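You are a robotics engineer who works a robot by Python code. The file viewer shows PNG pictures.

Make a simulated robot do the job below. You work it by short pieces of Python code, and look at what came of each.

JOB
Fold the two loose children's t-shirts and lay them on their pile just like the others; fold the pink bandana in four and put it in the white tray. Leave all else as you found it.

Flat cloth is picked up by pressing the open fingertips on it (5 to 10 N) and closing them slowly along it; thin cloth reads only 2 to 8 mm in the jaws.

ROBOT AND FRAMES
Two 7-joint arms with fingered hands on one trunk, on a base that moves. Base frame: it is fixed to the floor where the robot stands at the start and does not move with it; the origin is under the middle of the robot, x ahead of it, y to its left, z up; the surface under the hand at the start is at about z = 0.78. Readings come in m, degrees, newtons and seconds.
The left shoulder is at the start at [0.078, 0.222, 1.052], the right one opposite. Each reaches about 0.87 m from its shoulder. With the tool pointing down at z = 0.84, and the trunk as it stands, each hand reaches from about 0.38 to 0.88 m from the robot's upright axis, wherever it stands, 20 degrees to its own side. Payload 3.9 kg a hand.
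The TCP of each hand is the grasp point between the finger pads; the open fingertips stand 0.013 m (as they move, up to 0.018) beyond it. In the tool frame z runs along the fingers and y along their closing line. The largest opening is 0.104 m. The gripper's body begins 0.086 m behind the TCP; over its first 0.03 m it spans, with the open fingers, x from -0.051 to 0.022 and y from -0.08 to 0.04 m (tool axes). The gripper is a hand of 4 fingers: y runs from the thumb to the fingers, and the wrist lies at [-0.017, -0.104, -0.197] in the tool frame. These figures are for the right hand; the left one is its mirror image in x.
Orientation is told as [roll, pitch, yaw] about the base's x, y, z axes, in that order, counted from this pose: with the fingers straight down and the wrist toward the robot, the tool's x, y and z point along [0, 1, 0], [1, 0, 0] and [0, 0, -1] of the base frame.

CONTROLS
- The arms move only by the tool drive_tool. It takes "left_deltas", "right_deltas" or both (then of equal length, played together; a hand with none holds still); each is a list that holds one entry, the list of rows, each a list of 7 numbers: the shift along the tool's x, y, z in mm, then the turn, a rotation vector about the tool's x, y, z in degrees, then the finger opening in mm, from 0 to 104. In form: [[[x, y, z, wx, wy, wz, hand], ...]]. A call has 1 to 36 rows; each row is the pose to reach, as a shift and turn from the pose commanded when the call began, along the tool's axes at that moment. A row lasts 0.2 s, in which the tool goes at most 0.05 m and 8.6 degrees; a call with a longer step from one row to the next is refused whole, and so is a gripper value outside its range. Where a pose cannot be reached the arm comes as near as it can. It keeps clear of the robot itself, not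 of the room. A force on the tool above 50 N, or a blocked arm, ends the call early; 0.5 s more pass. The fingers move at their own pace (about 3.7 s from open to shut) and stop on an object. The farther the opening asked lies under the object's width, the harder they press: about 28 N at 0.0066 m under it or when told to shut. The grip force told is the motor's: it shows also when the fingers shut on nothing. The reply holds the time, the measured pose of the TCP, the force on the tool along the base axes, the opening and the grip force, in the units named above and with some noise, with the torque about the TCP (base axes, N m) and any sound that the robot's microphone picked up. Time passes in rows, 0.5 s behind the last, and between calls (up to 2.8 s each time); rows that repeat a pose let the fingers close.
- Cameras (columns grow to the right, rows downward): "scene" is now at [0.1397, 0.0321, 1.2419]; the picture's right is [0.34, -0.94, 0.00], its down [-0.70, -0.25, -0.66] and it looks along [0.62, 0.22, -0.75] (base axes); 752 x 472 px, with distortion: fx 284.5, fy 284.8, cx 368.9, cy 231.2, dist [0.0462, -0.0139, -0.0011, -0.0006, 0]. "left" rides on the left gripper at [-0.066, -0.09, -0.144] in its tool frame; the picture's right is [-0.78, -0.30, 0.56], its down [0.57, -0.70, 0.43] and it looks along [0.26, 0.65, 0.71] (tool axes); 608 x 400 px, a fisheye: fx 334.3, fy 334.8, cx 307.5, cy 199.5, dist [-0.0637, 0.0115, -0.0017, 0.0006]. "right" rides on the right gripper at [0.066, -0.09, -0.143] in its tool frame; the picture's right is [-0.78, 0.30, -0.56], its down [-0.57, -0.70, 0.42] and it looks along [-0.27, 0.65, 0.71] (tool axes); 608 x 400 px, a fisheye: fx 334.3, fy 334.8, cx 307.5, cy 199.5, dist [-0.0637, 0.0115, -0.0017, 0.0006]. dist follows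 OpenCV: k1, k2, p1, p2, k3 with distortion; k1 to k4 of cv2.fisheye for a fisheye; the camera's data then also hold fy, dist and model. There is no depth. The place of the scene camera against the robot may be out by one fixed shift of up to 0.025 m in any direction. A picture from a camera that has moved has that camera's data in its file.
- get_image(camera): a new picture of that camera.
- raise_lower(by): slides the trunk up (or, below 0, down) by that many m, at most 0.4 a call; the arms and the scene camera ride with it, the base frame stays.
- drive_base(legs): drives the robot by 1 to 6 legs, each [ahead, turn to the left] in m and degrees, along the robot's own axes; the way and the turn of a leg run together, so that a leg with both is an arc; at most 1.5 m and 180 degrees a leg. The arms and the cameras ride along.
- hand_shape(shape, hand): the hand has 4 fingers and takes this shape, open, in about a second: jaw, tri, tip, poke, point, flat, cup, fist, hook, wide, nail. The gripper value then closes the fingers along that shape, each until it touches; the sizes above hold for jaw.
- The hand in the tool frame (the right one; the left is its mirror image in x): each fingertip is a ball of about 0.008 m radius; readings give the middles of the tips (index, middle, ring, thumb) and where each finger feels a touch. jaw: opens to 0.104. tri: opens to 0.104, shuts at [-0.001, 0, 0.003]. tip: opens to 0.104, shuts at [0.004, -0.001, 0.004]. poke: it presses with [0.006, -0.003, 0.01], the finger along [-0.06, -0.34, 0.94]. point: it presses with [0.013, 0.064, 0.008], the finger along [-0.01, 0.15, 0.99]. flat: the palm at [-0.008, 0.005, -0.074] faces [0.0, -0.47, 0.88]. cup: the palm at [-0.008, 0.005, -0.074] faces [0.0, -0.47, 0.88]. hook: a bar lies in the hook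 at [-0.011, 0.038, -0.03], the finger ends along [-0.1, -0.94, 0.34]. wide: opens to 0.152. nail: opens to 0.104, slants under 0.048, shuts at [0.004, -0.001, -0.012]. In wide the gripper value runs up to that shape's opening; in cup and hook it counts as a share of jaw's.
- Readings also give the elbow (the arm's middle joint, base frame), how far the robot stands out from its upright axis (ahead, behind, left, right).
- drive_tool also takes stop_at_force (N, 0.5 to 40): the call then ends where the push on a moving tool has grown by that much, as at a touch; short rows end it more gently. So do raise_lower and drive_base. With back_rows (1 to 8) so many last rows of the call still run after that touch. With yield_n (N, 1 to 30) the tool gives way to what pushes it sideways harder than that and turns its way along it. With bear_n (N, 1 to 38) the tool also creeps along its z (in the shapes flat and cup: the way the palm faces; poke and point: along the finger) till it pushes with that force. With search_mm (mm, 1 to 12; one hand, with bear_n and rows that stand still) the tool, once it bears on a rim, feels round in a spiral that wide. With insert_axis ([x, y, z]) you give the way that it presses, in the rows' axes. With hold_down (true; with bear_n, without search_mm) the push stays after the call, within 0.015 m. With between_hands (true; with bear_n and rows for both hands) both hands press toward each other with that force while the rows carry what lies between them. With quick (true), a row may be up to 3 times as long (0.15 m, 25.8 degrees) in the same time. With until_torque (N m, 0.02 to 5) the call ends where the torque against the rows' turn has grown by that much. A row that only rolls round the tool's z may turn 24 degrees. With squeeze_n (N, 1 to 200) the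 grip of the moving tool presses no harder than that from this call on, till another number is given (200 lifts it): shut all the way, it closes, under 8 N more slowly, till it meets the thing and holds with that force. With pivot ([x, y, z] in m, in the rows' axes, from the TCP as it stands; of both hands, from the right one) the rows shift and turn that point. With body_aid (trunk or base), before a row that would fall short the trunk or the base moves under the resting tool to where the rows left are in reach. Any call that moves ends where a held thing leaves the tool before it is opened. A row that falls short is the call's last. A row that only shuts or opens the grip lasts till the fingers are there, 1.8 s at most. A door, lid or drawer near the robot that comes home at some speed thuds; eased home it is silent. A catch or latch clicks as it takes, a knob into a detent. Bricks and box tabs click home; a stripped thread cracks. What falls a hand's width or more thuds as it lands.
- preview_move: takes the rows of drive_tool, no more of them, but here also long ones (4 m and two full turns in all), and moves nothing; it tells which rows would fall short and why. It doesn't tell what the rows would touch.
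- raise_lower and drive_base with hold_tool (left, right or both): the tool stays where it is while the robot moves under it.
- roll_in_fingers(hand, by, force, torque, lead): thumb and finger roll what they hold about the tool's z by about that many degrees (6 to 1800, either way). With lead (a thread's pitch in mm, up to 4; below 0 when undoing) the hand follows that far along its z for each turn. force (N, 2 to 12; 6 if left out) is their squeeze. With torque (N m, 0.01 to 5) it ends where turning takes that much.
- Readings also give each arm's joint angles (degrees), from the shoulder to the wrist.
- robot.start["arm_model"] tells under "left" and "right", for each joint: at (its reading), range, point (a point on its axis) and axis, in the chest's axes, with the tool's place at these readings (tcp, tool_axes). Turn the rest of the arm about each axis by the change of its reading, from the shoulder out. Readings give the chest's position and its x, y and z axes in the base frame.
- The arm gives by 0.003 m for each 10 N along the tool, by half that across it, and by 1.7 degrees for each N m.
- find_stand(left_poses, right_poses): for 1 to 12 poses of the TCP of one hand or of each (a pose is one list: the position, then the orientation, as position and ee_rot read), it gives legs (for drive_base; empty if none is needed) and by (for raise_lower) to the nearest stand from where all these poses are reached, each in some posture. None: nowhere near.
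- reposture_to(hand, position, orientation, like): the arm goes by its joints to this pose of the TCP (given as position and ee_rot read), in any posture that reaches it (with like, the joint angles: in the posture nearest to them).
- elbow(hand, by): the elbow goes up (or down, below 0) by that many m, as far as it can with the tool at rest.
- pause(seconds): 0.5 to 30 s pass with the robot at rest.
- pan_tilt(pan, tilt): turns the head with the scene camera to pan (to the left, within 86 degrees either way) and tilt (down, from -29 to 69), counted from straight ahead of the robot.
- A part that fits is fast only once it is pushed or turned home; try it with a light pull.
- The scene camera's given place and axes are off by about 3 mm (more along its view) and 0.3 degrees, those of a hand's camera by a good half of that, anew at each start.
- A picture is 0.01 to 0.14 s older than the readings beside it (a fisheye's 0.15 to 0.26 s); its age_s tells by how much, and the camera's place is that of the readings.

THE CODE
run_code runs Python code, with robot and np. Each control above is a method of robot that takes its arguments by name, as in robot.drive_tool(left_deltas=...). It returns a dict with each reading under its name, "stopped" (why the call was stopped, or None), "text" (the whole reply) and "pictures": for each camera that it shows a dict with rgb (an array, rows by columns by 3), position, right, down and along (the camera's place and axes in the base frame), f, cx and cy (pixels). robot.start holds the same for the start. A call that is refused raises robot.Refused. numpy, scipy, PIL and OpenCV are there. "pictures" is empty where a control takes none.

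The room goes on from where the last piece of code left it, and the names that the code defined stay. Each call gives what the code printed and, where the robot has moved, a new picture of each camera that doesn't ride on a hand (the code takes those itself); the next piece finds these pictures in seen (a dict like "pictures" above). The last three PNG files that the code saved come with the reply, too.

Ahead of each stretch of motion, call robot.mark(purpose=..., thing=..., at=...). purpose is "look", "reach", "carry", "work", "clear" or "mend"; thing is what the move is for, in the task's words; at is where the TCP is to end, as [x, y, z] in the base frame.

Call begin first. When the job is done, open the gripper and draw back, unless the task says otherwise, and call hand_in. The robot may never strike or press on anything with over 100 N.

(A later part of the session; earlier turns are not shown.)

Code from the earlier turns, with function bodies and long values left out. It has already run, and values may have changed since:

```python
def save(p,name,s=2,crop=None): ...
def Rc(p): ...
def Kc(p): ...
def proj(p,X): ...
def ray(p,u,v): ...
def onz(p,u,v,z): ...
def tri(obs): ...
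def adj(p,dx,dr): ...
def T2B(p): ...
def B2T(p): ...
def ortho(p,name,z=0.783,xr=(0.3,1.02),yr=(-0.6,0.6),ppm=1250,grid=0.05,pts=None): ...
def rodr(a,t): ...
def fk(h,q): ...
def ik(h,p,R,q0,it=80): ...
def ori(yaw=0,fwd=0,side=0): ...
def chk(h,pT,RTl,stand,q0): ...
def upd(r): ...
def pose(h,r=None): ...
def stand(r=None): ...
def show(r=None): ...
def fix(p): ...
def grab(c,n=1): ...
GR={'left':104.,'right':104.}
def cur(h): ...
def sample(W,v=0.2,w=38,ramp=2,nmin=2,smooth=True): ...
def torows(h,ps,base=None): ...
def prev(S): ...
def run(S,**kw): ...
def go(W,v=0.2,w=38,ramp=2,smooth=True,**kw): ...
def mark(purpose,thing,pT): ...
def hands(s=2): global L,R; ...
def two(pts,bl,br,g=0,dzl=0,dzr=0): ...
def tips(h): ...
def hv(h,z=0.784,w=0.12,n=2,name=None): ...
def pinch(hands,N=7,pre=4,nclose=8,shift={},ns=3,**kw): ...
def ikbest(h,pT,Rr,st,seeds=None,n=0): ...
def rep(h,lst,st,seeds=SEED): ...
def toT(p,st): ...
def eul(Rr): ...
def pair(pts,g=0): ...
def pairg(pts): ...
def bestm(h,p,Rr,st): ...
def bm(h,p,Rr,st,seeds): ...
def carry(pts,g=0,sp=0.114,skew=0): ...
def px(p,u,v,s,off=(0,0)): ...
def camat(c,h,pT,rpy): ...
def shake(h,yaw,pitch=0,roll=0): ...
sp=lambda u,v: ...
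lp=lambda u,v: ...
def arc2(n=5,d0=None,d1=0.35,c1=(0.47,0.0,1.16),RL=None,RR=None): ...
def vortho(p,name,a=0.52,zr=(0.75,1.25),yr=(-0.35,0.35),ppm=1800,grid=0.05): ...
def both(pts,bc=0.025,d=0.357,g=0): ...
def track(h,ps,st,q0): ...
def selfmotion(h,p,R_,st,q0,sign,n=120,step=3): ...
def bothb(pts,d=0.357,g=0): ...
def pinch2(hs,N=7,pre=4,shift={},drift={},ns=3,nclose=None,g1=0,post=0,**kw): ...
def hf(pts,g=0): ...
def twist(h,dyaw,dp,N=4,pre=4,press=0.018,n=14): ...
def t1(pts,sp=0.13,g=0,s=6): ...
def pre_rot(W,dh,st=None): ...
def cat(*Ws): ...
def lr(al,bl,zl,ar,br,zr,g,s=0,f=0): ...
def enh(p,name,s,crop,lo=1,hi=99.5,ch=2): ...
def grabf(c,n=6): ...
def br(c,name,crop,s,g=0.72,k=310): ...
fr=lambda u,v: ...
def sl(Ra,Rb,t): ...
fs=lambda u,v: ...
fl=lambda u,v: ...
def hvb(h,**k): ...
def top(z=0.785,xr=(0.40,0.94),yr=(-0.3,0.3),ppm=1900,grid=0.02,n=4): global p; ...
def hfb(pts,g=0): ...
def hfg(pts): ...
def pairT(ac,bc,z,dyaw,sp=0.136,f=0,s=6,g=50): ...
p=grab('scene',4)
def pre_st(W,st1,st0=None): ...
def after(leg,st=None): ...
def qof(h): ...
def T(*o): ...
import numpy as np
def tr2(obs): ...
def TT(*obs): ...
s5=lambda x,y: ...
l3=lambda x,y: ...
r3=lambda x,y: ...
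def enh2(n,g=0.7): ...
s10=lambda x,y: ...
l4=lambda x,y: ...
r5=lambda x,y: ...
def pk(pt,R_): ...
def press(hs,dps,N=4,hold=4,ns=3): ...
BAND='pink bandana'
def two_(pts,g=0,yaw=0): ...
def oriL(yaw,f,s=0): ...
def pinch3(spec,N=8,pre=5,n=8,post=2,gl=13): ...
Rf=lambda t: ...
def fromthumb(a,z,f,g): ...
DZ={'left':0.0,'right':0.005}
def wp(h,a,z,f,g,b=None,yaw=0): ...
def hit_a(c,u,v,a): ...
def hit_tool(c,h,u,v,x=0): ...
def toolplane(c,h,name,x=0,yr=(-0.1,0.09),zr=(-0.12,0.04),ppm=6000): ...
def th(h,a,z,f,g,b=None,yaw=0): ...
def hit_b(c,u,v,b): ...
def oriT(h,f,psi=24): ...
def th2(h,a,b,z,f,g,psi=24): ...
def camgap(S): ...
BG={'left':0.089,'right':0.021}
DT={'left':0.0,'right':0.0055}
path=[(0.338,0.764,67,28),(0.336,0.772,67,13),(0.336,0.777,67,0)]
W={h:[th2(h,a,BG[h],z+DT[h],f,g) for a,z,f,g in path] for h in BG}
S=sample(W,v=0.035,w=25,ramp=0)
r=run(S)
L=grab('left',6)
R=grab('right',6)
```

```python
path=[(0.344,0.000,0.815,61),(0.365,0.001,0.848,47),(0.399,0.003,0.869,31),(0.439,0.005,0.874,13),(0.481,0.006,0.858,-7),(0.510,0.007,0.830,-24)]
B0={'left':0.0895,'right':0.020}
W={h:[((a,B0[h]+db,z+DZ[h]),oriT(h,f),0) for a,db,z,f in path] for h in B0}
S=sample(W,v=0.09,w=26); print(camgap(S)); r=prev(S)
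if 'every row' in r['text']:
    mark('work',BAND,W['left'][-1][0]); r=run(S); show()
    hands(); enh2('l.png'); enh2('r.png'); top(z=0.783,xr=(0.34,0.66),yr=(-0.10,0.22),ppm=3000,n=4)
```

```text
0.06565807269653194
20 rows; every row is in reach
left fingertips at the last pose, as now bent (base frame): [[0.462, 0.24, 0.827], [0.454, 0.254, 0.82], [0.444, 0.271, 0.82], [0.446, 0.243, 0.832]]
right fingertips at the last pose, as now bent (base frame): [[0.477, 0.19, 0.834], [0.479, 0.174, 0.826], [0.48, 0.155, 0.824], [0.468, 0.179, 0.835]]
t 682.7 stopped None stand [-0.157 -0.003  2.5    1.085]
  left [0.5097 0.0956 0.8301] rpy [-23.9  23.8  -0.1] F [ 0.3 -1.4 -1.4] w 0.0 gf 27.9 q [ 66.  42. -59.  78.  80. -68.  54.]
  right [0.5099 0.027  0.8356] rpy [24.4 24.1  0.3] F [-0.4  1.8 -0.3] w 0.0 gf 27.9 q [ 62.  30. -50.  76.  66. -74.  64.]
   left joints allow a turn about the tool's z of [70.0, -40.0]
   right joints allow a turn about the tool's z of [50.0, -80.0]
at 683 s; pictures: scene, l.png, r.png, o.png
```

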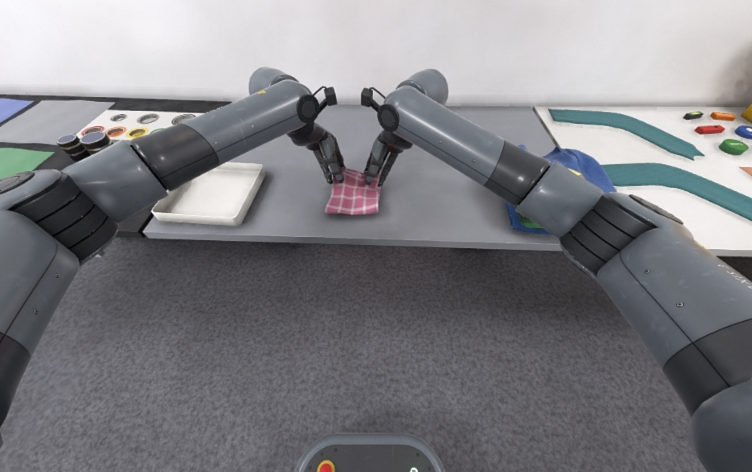

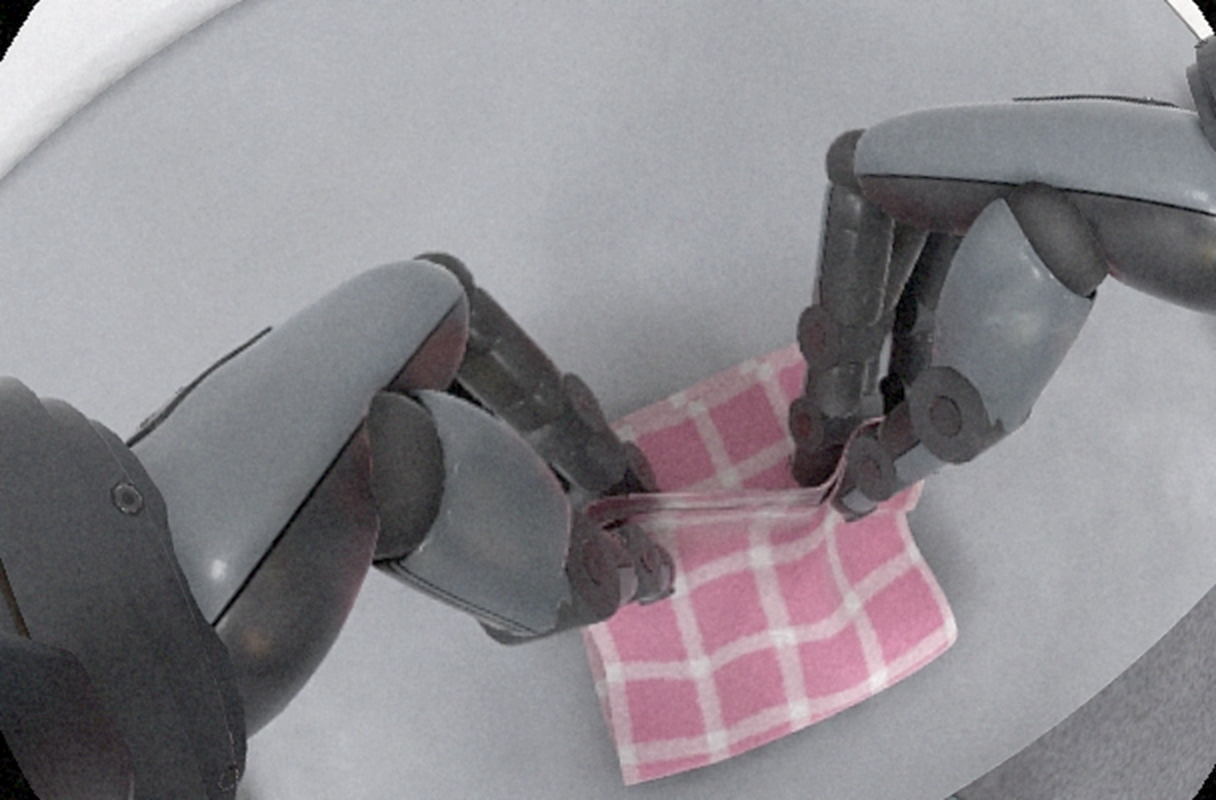

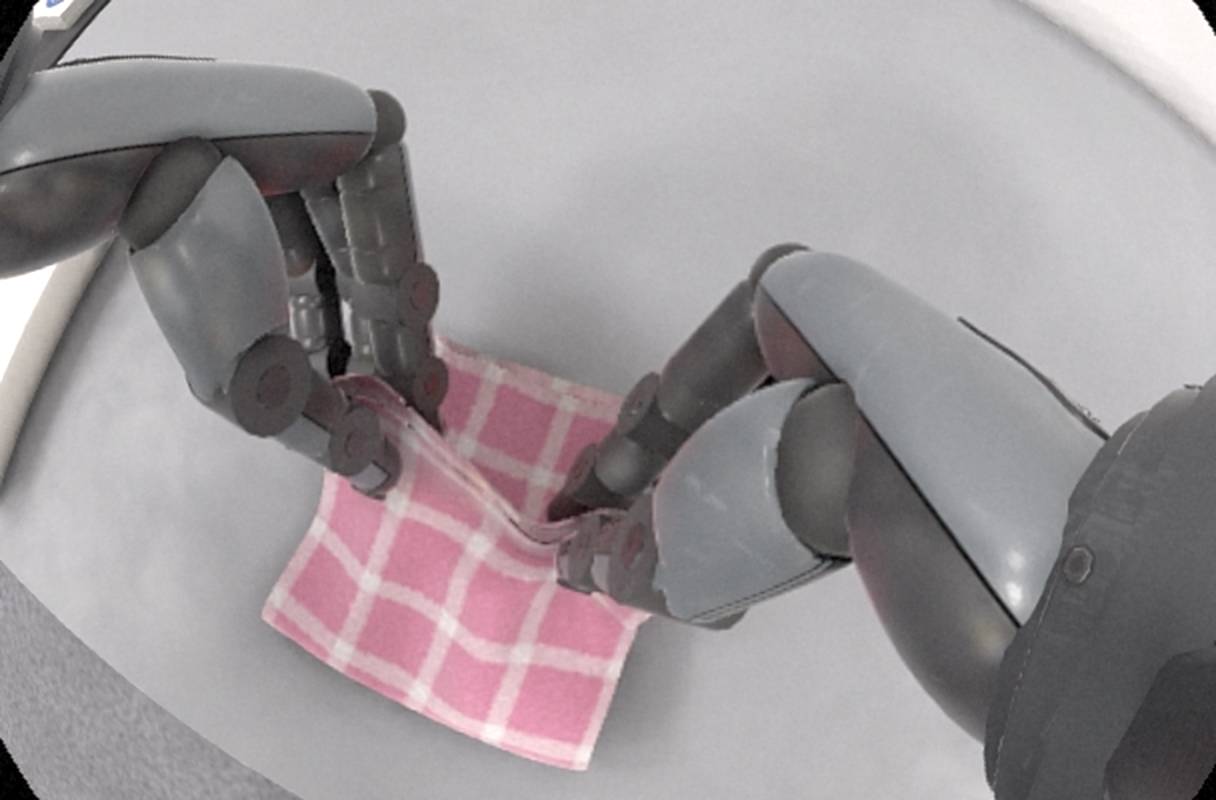

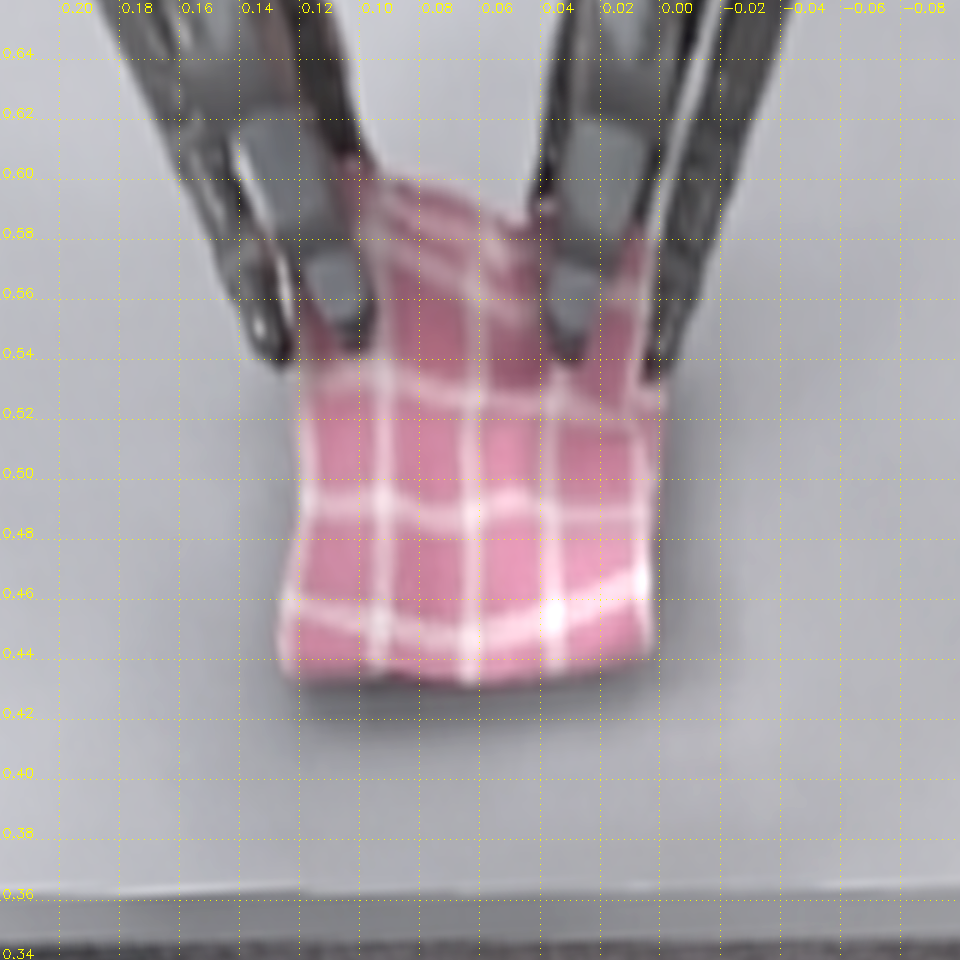

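```python
ortho(L,'lo.png',z=0.785,xr=(0.40,0.60),yr=(-0.04,0.16),ppm=4500,grid=0.02,pts=tips('left')+tips('right')); enh2('lo.png')
ortho(R,'ro.png',z=0.790,xr=(0.40,0.60),yr=(-0.04,0.16),ppm=4500,grid=0.02,pts=tips('left')+tips('right')); enh2('ro.png')
for l,r_ in [((762,553),(480,545)),((700,668),(372,585)),((782,638),(447,622)),((853,600),(520,655)),((716,745),(340,655)),((797,712),(422,695)),((880,680),(495,735)),((697,405),(567,402))]: print(TT((L,l[0]/2,l[1]/2),(R,r_[0]/2,r_[1]/2)))
print(tips('left'),tips('right'))
```

```text
(array([0.492, 0.062, 0.825]), [0.0017, 0.0017])
(array([0.467, 0.089, 0.819]), [0.0014, 0.0014])
(array([0.465, 0.064, 0.816]), [0.0017, 0.0017])
(array([0.466, 0.04 , 0.816]), [0.0007, 0.0007])
(array([0.44 , 0.093, 0.812]), [0.0007, 0.0007])
(array([0.437, 0.066, 0.801]), [0.001, 0.001])
(array([0.436, 0.038, 0.808]), [0.0008, 0.0008])
(array([0.547, 0.058, 0.796]), [0.0031, 0.0031])
[array([0.5124, 0.0872, 0.8275]), array([0.5096, 0.1042, 0.8193]), array([0.5053, 0.1223, 0.8194]), array([0.4993, 0.0951, 0.8323])] [array([0.5123, 0.0354, 0.8335]), array([0.5088, 0.0195, 0.8249]), array([0.5047, 0.0014, 0.8238]), array([0.501 , 0.0263, 0.8364])]
at 683 s; pictures: lo.png, ro.png
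```

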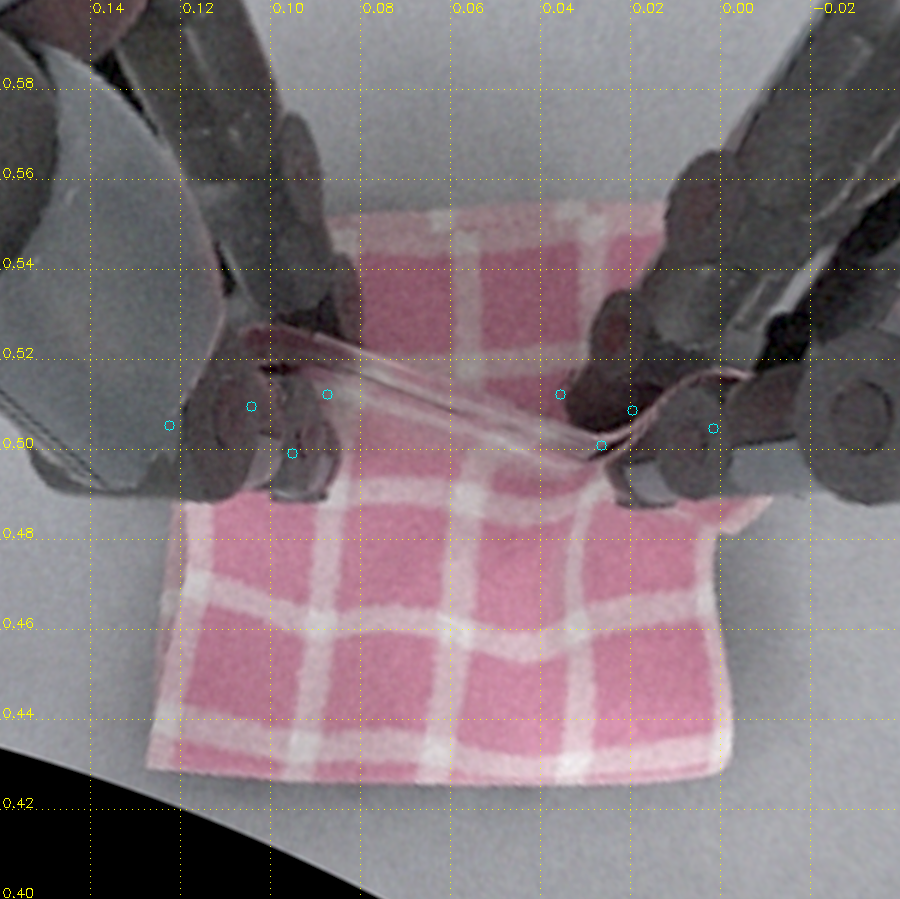

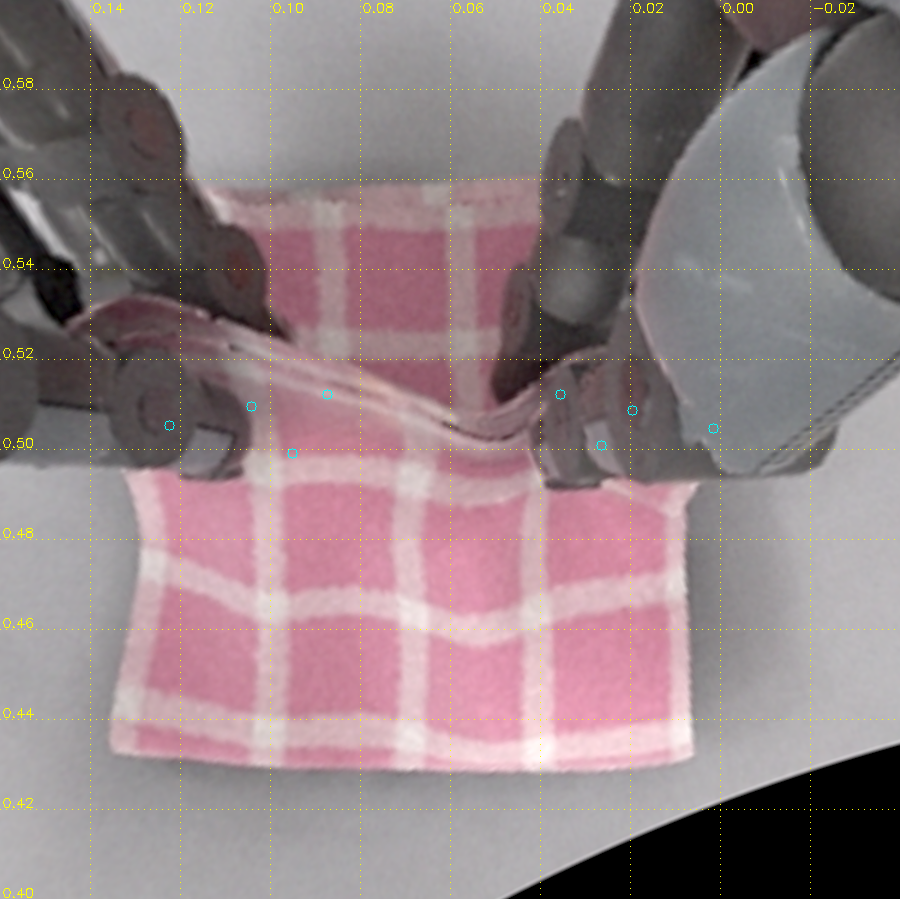

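```python
W={'left':[((0.524,0.0955,0.819),oriT('left',-23),0),((0.528,0.0955,0.807),oriT('left',-21),0)],
   'right':[((0.532,0.0275,0.825),oriT('right',-23),0),((0.538,0.028,0.813),oriT('right',-21),0)]}
S=sample(W,v=0.04,w=28); r=prev(S)
if 'every row' in r['text']:
    mark('work',BAND,W['left'][-1][0]); r=run(S); show()
    L=grab('left',3); R=grab('right',3)
    ortho(L,'lo.png',z=0.785,xr=(0.40,0.60),yr=(-0.04,0.16),ppm=4500,grid=0.02,pts=tips('left')+tips('right')); enh2('lo.png')
    ortho(R,'ro.png',z=0.790,xr=(0.40,0.60),yr=(-0.04,0.16),ppm=4500,grid=0.02,pts=tips('left')+tips('right')); enh2('ro.png')
    top(z=0.783,xr=(0.34,0.66),yr=(-0.10,0.22),ppm=3000,n=4); print(tips('left'),tips('right'))
```

```text
7 rows; every row is in reach
left fingertips at the last pose, as now bent (base frame): [[0.48, 0.246, 0.805], [0.472, 0.26, 0.797], [0.462, 0.277, 0.796], [0.463, 0.248, 0.809]]
right fingertips at the last pose, as now bent (base frame): [[0.503, 0.199, 0.811], [0.506, 0.184, 0.802], [0.507, 0.165, 0.801], [0.495, 0.188, 0.813]]
t 684.5 stopped None stand [-0.157 -0.003  2.5    1.085]
  left [0.5285 0.0956 0.8073] rpy [-23.7  21.1  -0.1] F [ 0.7  0.5 -0.8] w 0.0 gf 28.1 q [ 65.  39. -60.  72.  78. -63.  51.]
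  right [0.5382 0.0283 0.8132] rpy [23.8 20.8  0.1] F [-0.9  0.4 -0.3] w 0.0 gf 27.9 q [ 63.  26. -52.  68.  63. -69.  60.]
   left joints allow a turn about the tool's z of [60.0, -40.0]
   right joints allow a turn about the tool's z of [40.0, -60.0]
[array([0.5313, 0.0873, 0.8048]), array([0.5289, 0.1043, 0.7965]), array([0.5247, 0.1223, 0.7965]), array([0.518 , 0.0951, 0.809 ])] [array([0.5407, 0.0367, 0.8111]), array([0.5378, 0.0207, 0.8025]), array([0.5338, 0.0025, 0.8013]), array([0.5293, 0.0276, 0.8135])]
at 685 s; pictures: scene, lo.png, ro.png, o.png
```

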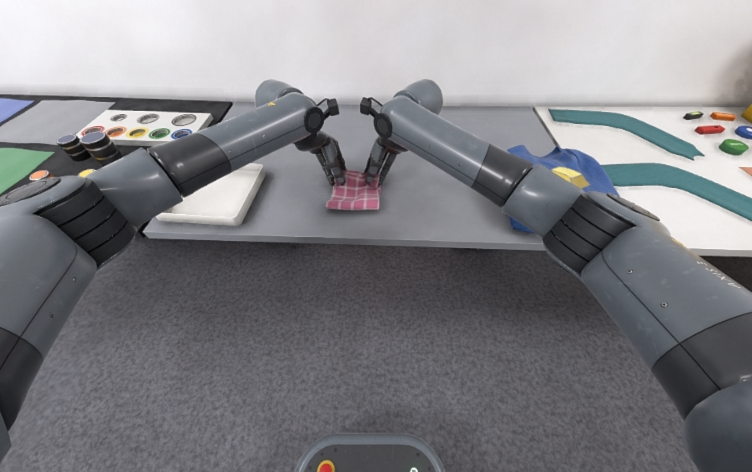

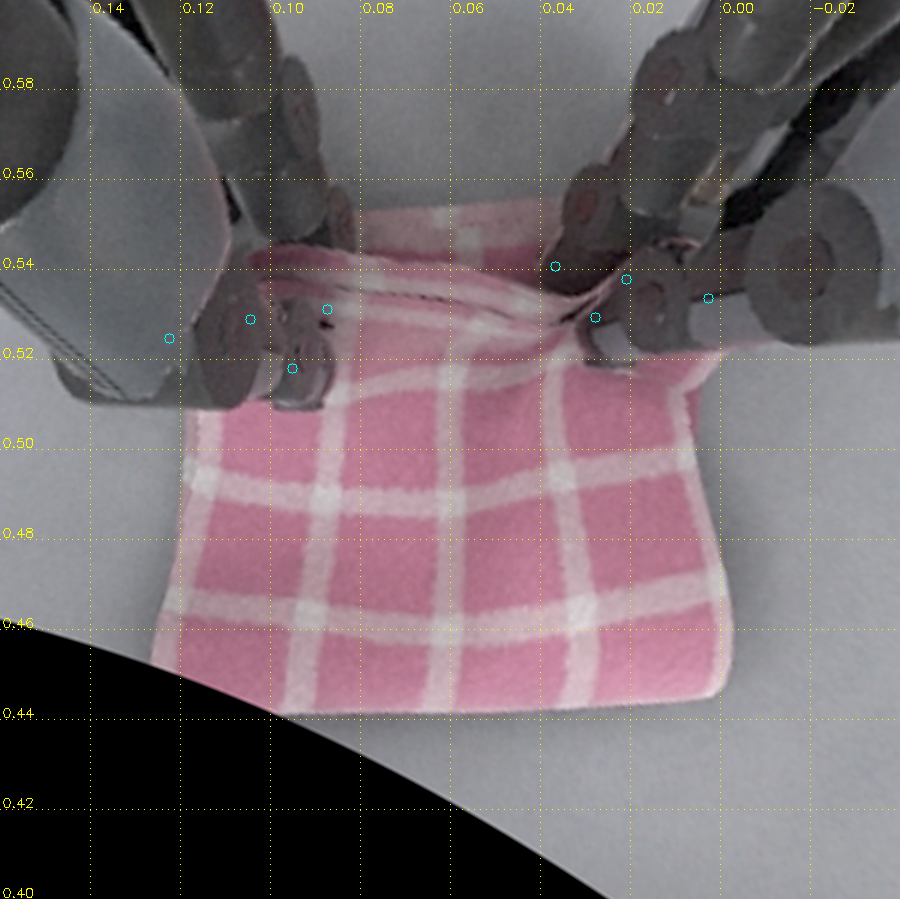

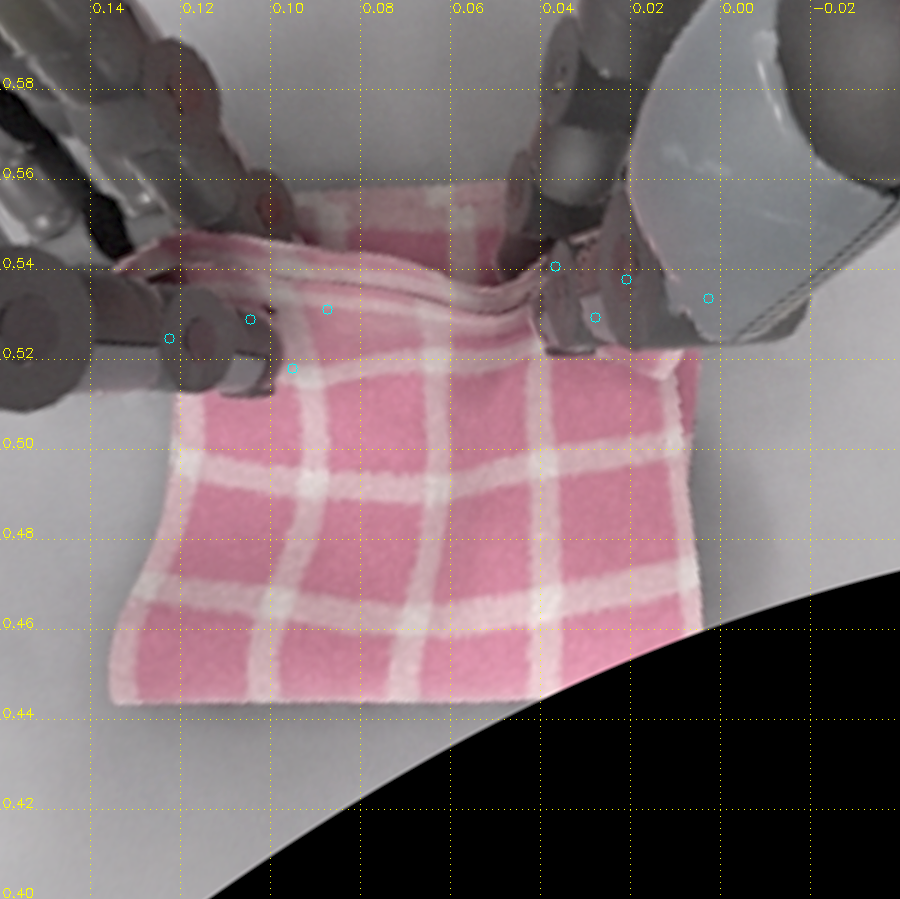

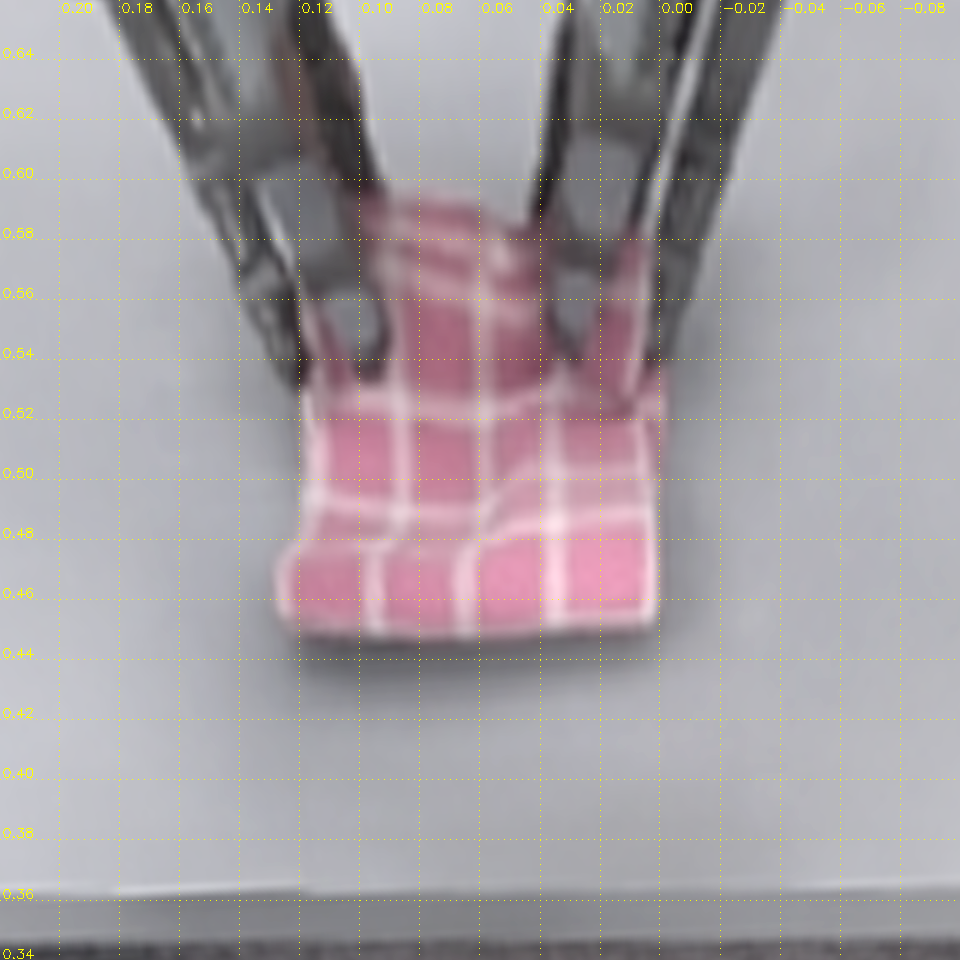

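```python
W={'left':[th2('left',0.520,0.095,0.808,-14,12),th2('left',0.521,0.095,0.8065,-4,28),th2('left',0.523,0.095,0.805,5,46),th2('left',0.525,0.096,0.809,7,60),th2('left',0.523,0.102,0.845,5,66,20)],
   'right':[th2('right',0.531,0.028,0.8135,-14,12),th2('right',0.532,0.028,0.812,-4,28),th2('right',0.533,0.028,0.811,5,44),th2('right',0.534,0.027,0.816,7,56),th2('right',0.530,0.015,0.855,5,60,22)]}
S=sample(W,v=0.06,w=22,ramp=1); r=prev(S); print(camgap(S))
for h,s in (('left',1),('right',-1)):
    print(h,[round(min((p_+R_@np.array([s*x,g/2000+0.008,z]))[2] for x,z in ((0.011,0.004),(0.032,0.001))),4) for p_,R_,g in S[h]])
if 'every row' in r['text']:
    mark('clear',BAND,W['left'][-1][0]); r=run(S); show()
    hands(); enh2('l.png'); enh2('r.png'); top(z=0.783,xr=(0.34,0.66),yr=(-0.10,0.22),ppm=3000,n=4)
```

```text
15 rows; every row is in reach
left fingertips at the last pose, as now bent (base frame): [[0.512, 0.265, 0.851], [0.507, 0.28, 0.842], [0.498, 0.297, 0.841], [0.495, 0.267, 0.848]]
right fingertips at the last pose, as now bent (base frame): [[0.537, 0.195, 0.86], [0.543, 0.18, 0.852], [0.545, 0.161, 0.849], [0.529, 0.183, 0.857]]
0.06403045101410362
left [np.float64(0.7911), np.float64(0.7904), np.float64(0.7903), np.float64(0.7907), np.float64(0.7917), np.float64(0.7931), np.float64(0.795), np.float64(0.7976), np.float64(0.8003), np.float64(0.8032), np.float64(0.8072), np.float64(0.8133), np.float64(0.8232), np.float64(0.836), np.float64(0.8432)]
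right [np.float64(0.7968), np.float64(0.796), np.float64(0.7958), np.float64(0.7962), np.float64(0.7972), np.float64(0.7986), np.float64(0.8006), np.float64(0.8034), np.float64(0.8062), np.float64(0.8093), np.float64(0.8137), np.float64(0.8201), np.float64(0.8306), np.float64(0.844), np.float64(0.8516)]
t 688.1 stopped None stand [-0.157 -0.003  2.5    1.086]
  left [0.5638 0.1039 0.8511] rpy [-20.5  -4.9   0. ] F [ 0.4  0.3 -1.1] w 0.0659 gf 0.0 q [ 60.  47. -61.  88.  50. -47.  63.]
  right [0.5679 0.0134 0.8616] rpy [22.1 -5.1 -0.1] F [-0.8 -0.4 -0.2] w 0.0592 gf 0.0 q [ 57.  35. -54.  85.  38. -56.  70.]
   left joints allow a turn about the tool's z of [30.0, -50.0]
   right joints allow a turn about the tool's z of [50.0, -90.0]
at 688 s; pictures: scene, l.png, r.png, o.png
```

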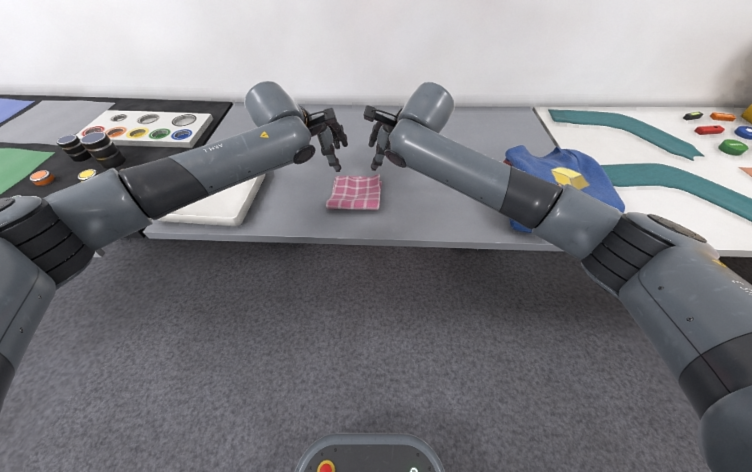

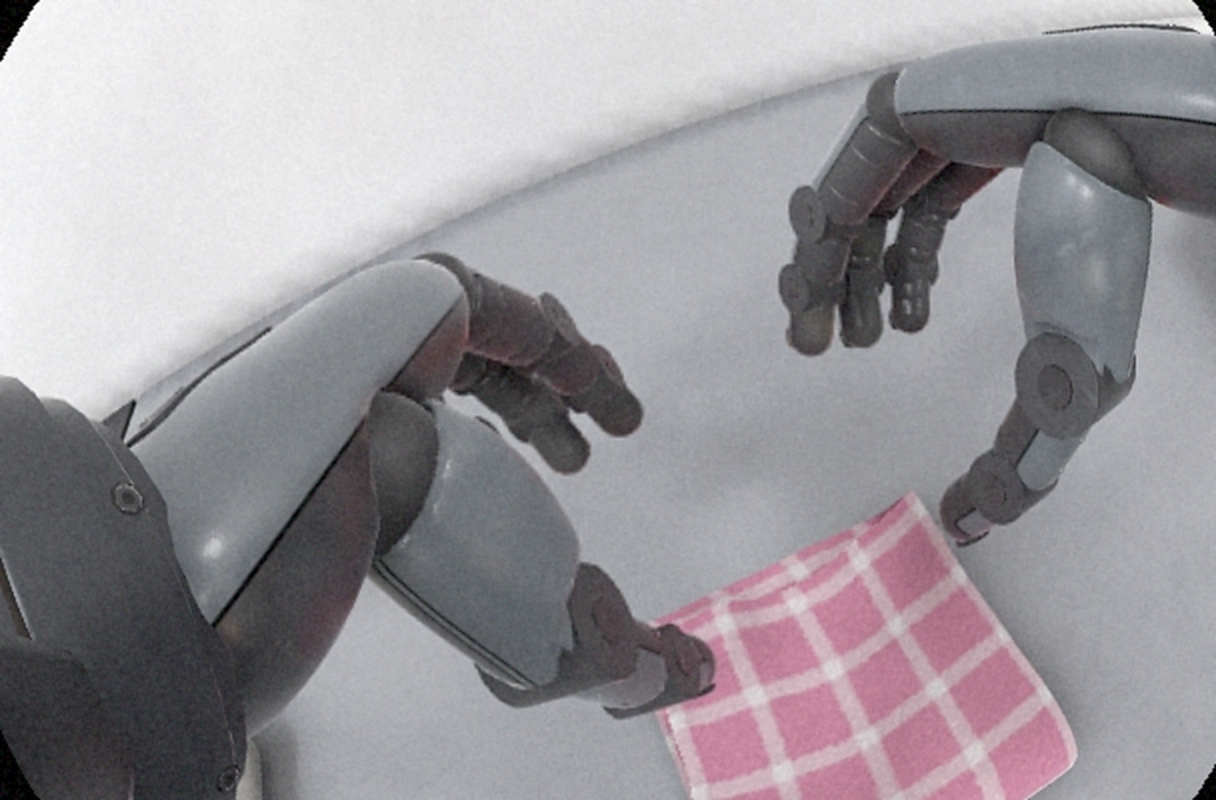

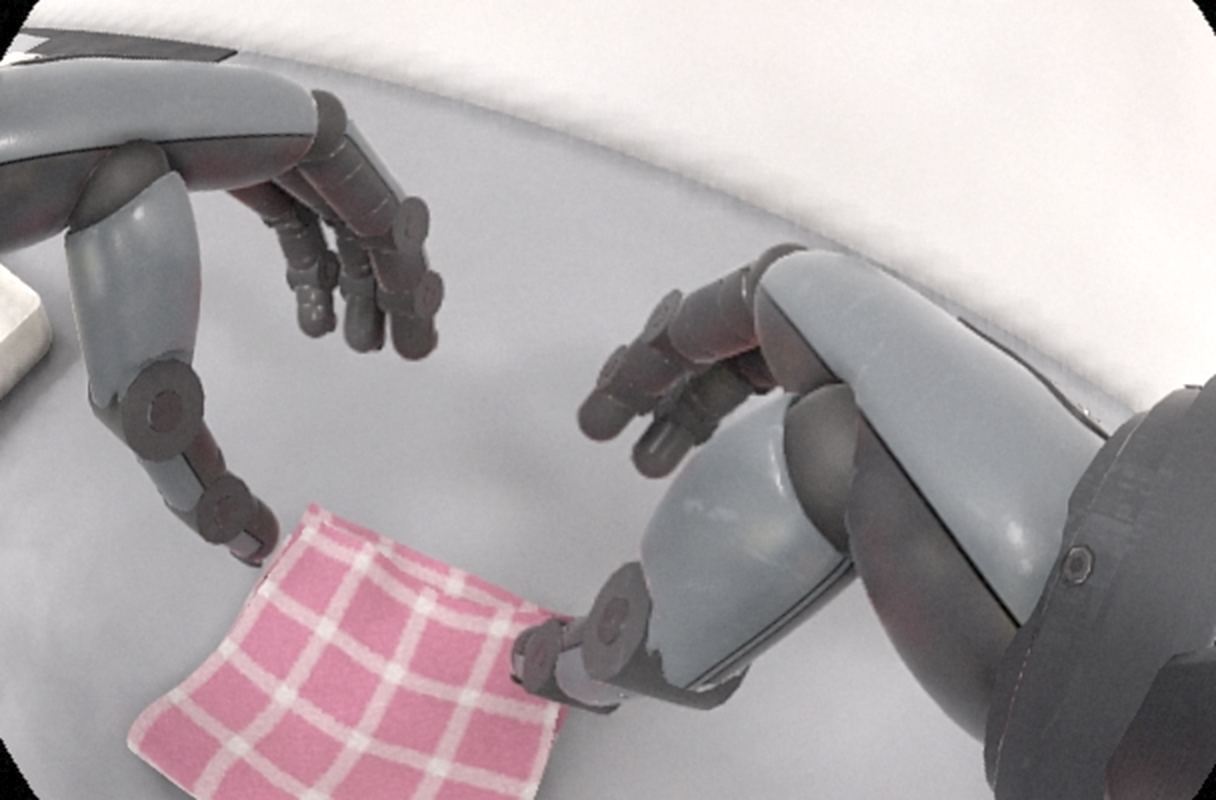

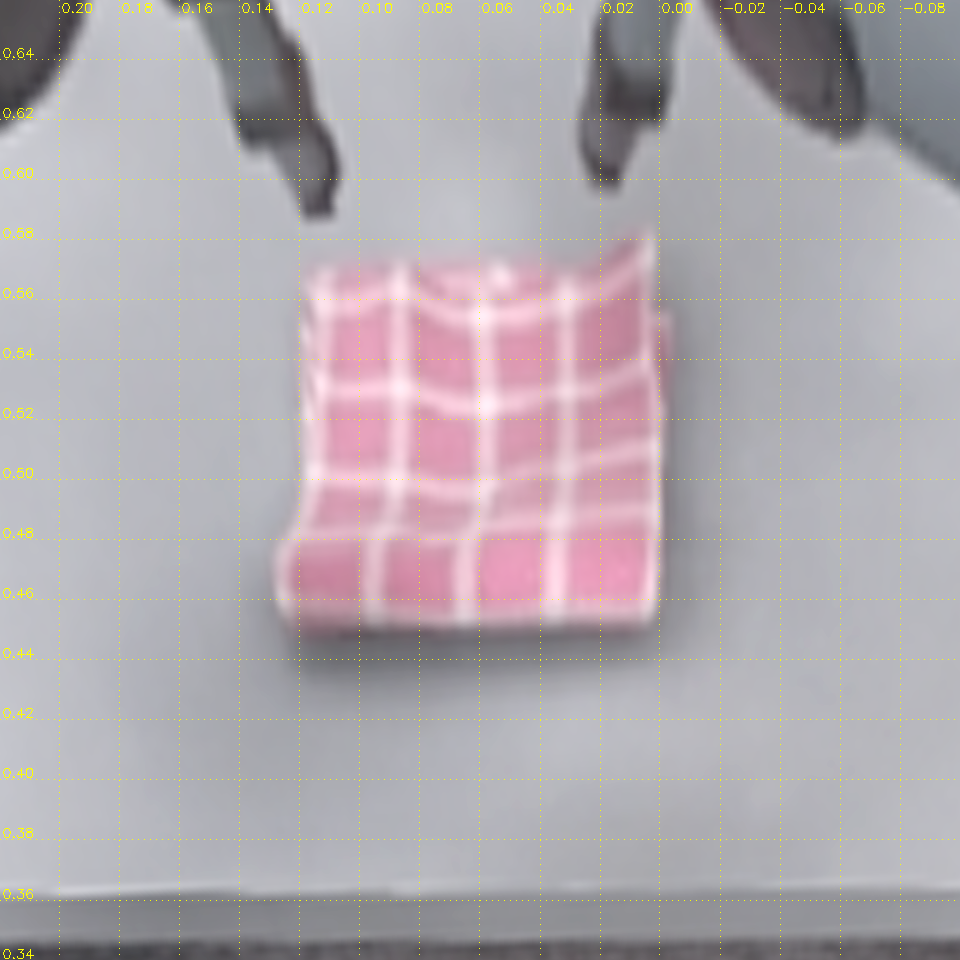

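```python
W={'left':[th2('left',0.44,0.13,0.87,18,66,14),th2('left',0.335,0.125,0.84,38,64,8),th2('left',0.295,0.10,0.785,52,62,3),th2('left',0.288,0.075,0.755,58,60,0)],
   'right':[((0.556,0.015,0.858),sl(pose('right')[1],oriL(90,0),0.25),62),((0.538,0.04,0.85),sl(pose('right')[1],oriL(90,0),0.68),66),((0.524,0.060,0.833),oriL(88,0),68),((0.523,0.061,0.820),oriL(90,0),68)]}
S=sample(W,v=0.14,w=36); r=prev(S); print(camgap(S))
st=stand()
print('right',[bm('right',np.array([a,0.061,0.797]),oriL(90,0),st,[qof('right')]) for a in (0.523,0.46,0.41)])
print('left',[bm('left',np.array([a,b,z]),oriL(0,f),st,[qof('left')]) for a,b,z,f in [(0.33,0.06,0.77,62),(0.345,0.06,0.787,62),(0.38,0.1,0.90,40),(0.48,0.3,0.93,25),(0.54,0.40,0.89,20),(0.455,0.40,0.81,20)]])
print(min(np.linalg.norm(l[0]-r_[0]) for l,r_ in zip(S['left'],S['right'])))
```

```text
16 rows; every row is in reach
left fingertips at the last pose, as now bent (base frame): [[0.295, 0.162, 0.82], [0.289, 0.182, 0.821], [0.279, 0.202, 0.824], [0.251, 0.158, 0.752]]
right fingertips at the last pose, as now bent (base frame): [[0.458, 0.25, 0.815], [0.478, 0.256, 0.815], [0.499, 0.264, 0.819], [0.491, 0.181, 0.817]]
0.07747912116594123
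right [(40, [75, 17, -57, 43, 100, -67, -57]), (54, [68, 32, -62, 75, 96, -61, -40]), (53, [65, 39, -65, 91, 92, -57, -30])]
left [(42, [15, 39, -72, 102, -80, -72, 115]), (40, [17, 40, -72, 104, -77, -72, 113]), (12, [38, 58, -68, 132, -23, -76, 91]), (25, [41, 85, -52, 119, 23, -42, 75]), (48, [46, 79, -56, 96, 43, -31, 52]), (38, [23, 85, -50, 106, 14, -23, 77])]
0.09513569811275645
at 688 s; pictures: scene
```

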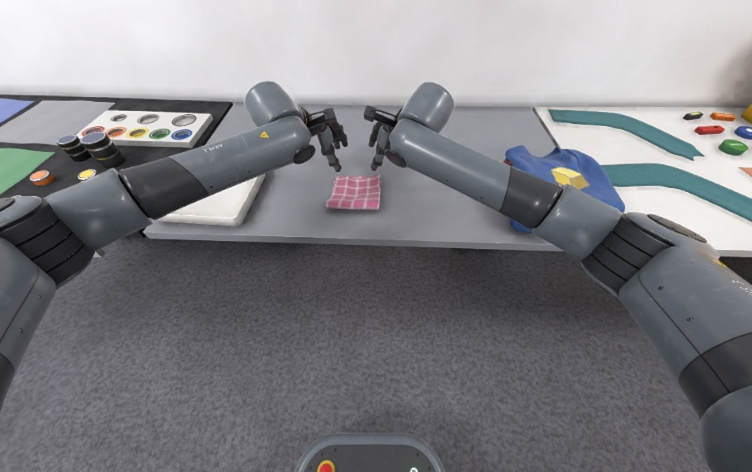

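```python
mark('reach',BAND,(0.523,0.061,0.80)); r=run(S); show()
if not r['stopped']:
    p0,R_=pose('right'); g=GR['right']
    ps=[(p0+[0,0,-0.012*min(1,(i+1)/3)],R_,g) for i in range(7)]+[(p0+[-0.04*t,0,-0.012],R_,g) for t in (0.12,0.37,0.63,0.88,1)]
    mark('carry',BAND,(0.483,0.061,0.797))
    r=upd(robot.drive_tool(right_deltas=[torows('right',ps)],bear_n=4)); show()
    hands(); enh2('l.png'); enh2('r.png'); top(z=0.783,xr=(0.30,0.66),yr=(-0.08,0.56),ppm=2200,n=4)
```

```text
t 691.8 stopped None stand [-0.157 -0.003  2.5    1.086]
  left [0.3059 0.0738 0.7885] rpy [  0.1 -58.5   0.4] F [ 0.6  0.4 -1.2] w 0.0611 gf 0.0 q [ 16.  45. -75. 112. -74. -76. 110.]
  right [0.523  0.0613 0.8192] rpy [-0.   0.2 89.8] F [-0.8  0.5  0.6] w 0.0672 gf 0.1 q [ 75.  18. -54.  46.  96. -70. -54.]
   left joints allow a turn about the tool's z of [200.0, -120.0]
   right joints allow a turn about the tool's z of [150.0, 0.0]
t 694.5 stopped None stand [-0.158 -0.003  2.5    1.086]
  left [0.306  0.0738 0.7888] rpy [  0.1 -58.4   0.3] F [ 0.6  0.5 -1.1] w 0.0611 gf 0.0 q [ 16.  45. -75. 112. -74. -75. 110.]
  right [0.4837 0.0615 0.7991] rpy [-0.3 -0.1 89.6] F [0.  0.1 4.1] w 0.0682 gf 0.0 q [ 67.  26. -55.  66.  92. -66. -44.]
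   right joints allow a turn about the tool's z of [160.0, -20.0]
at 695 s; pictures: scene, l.png, r.png, o.png
```

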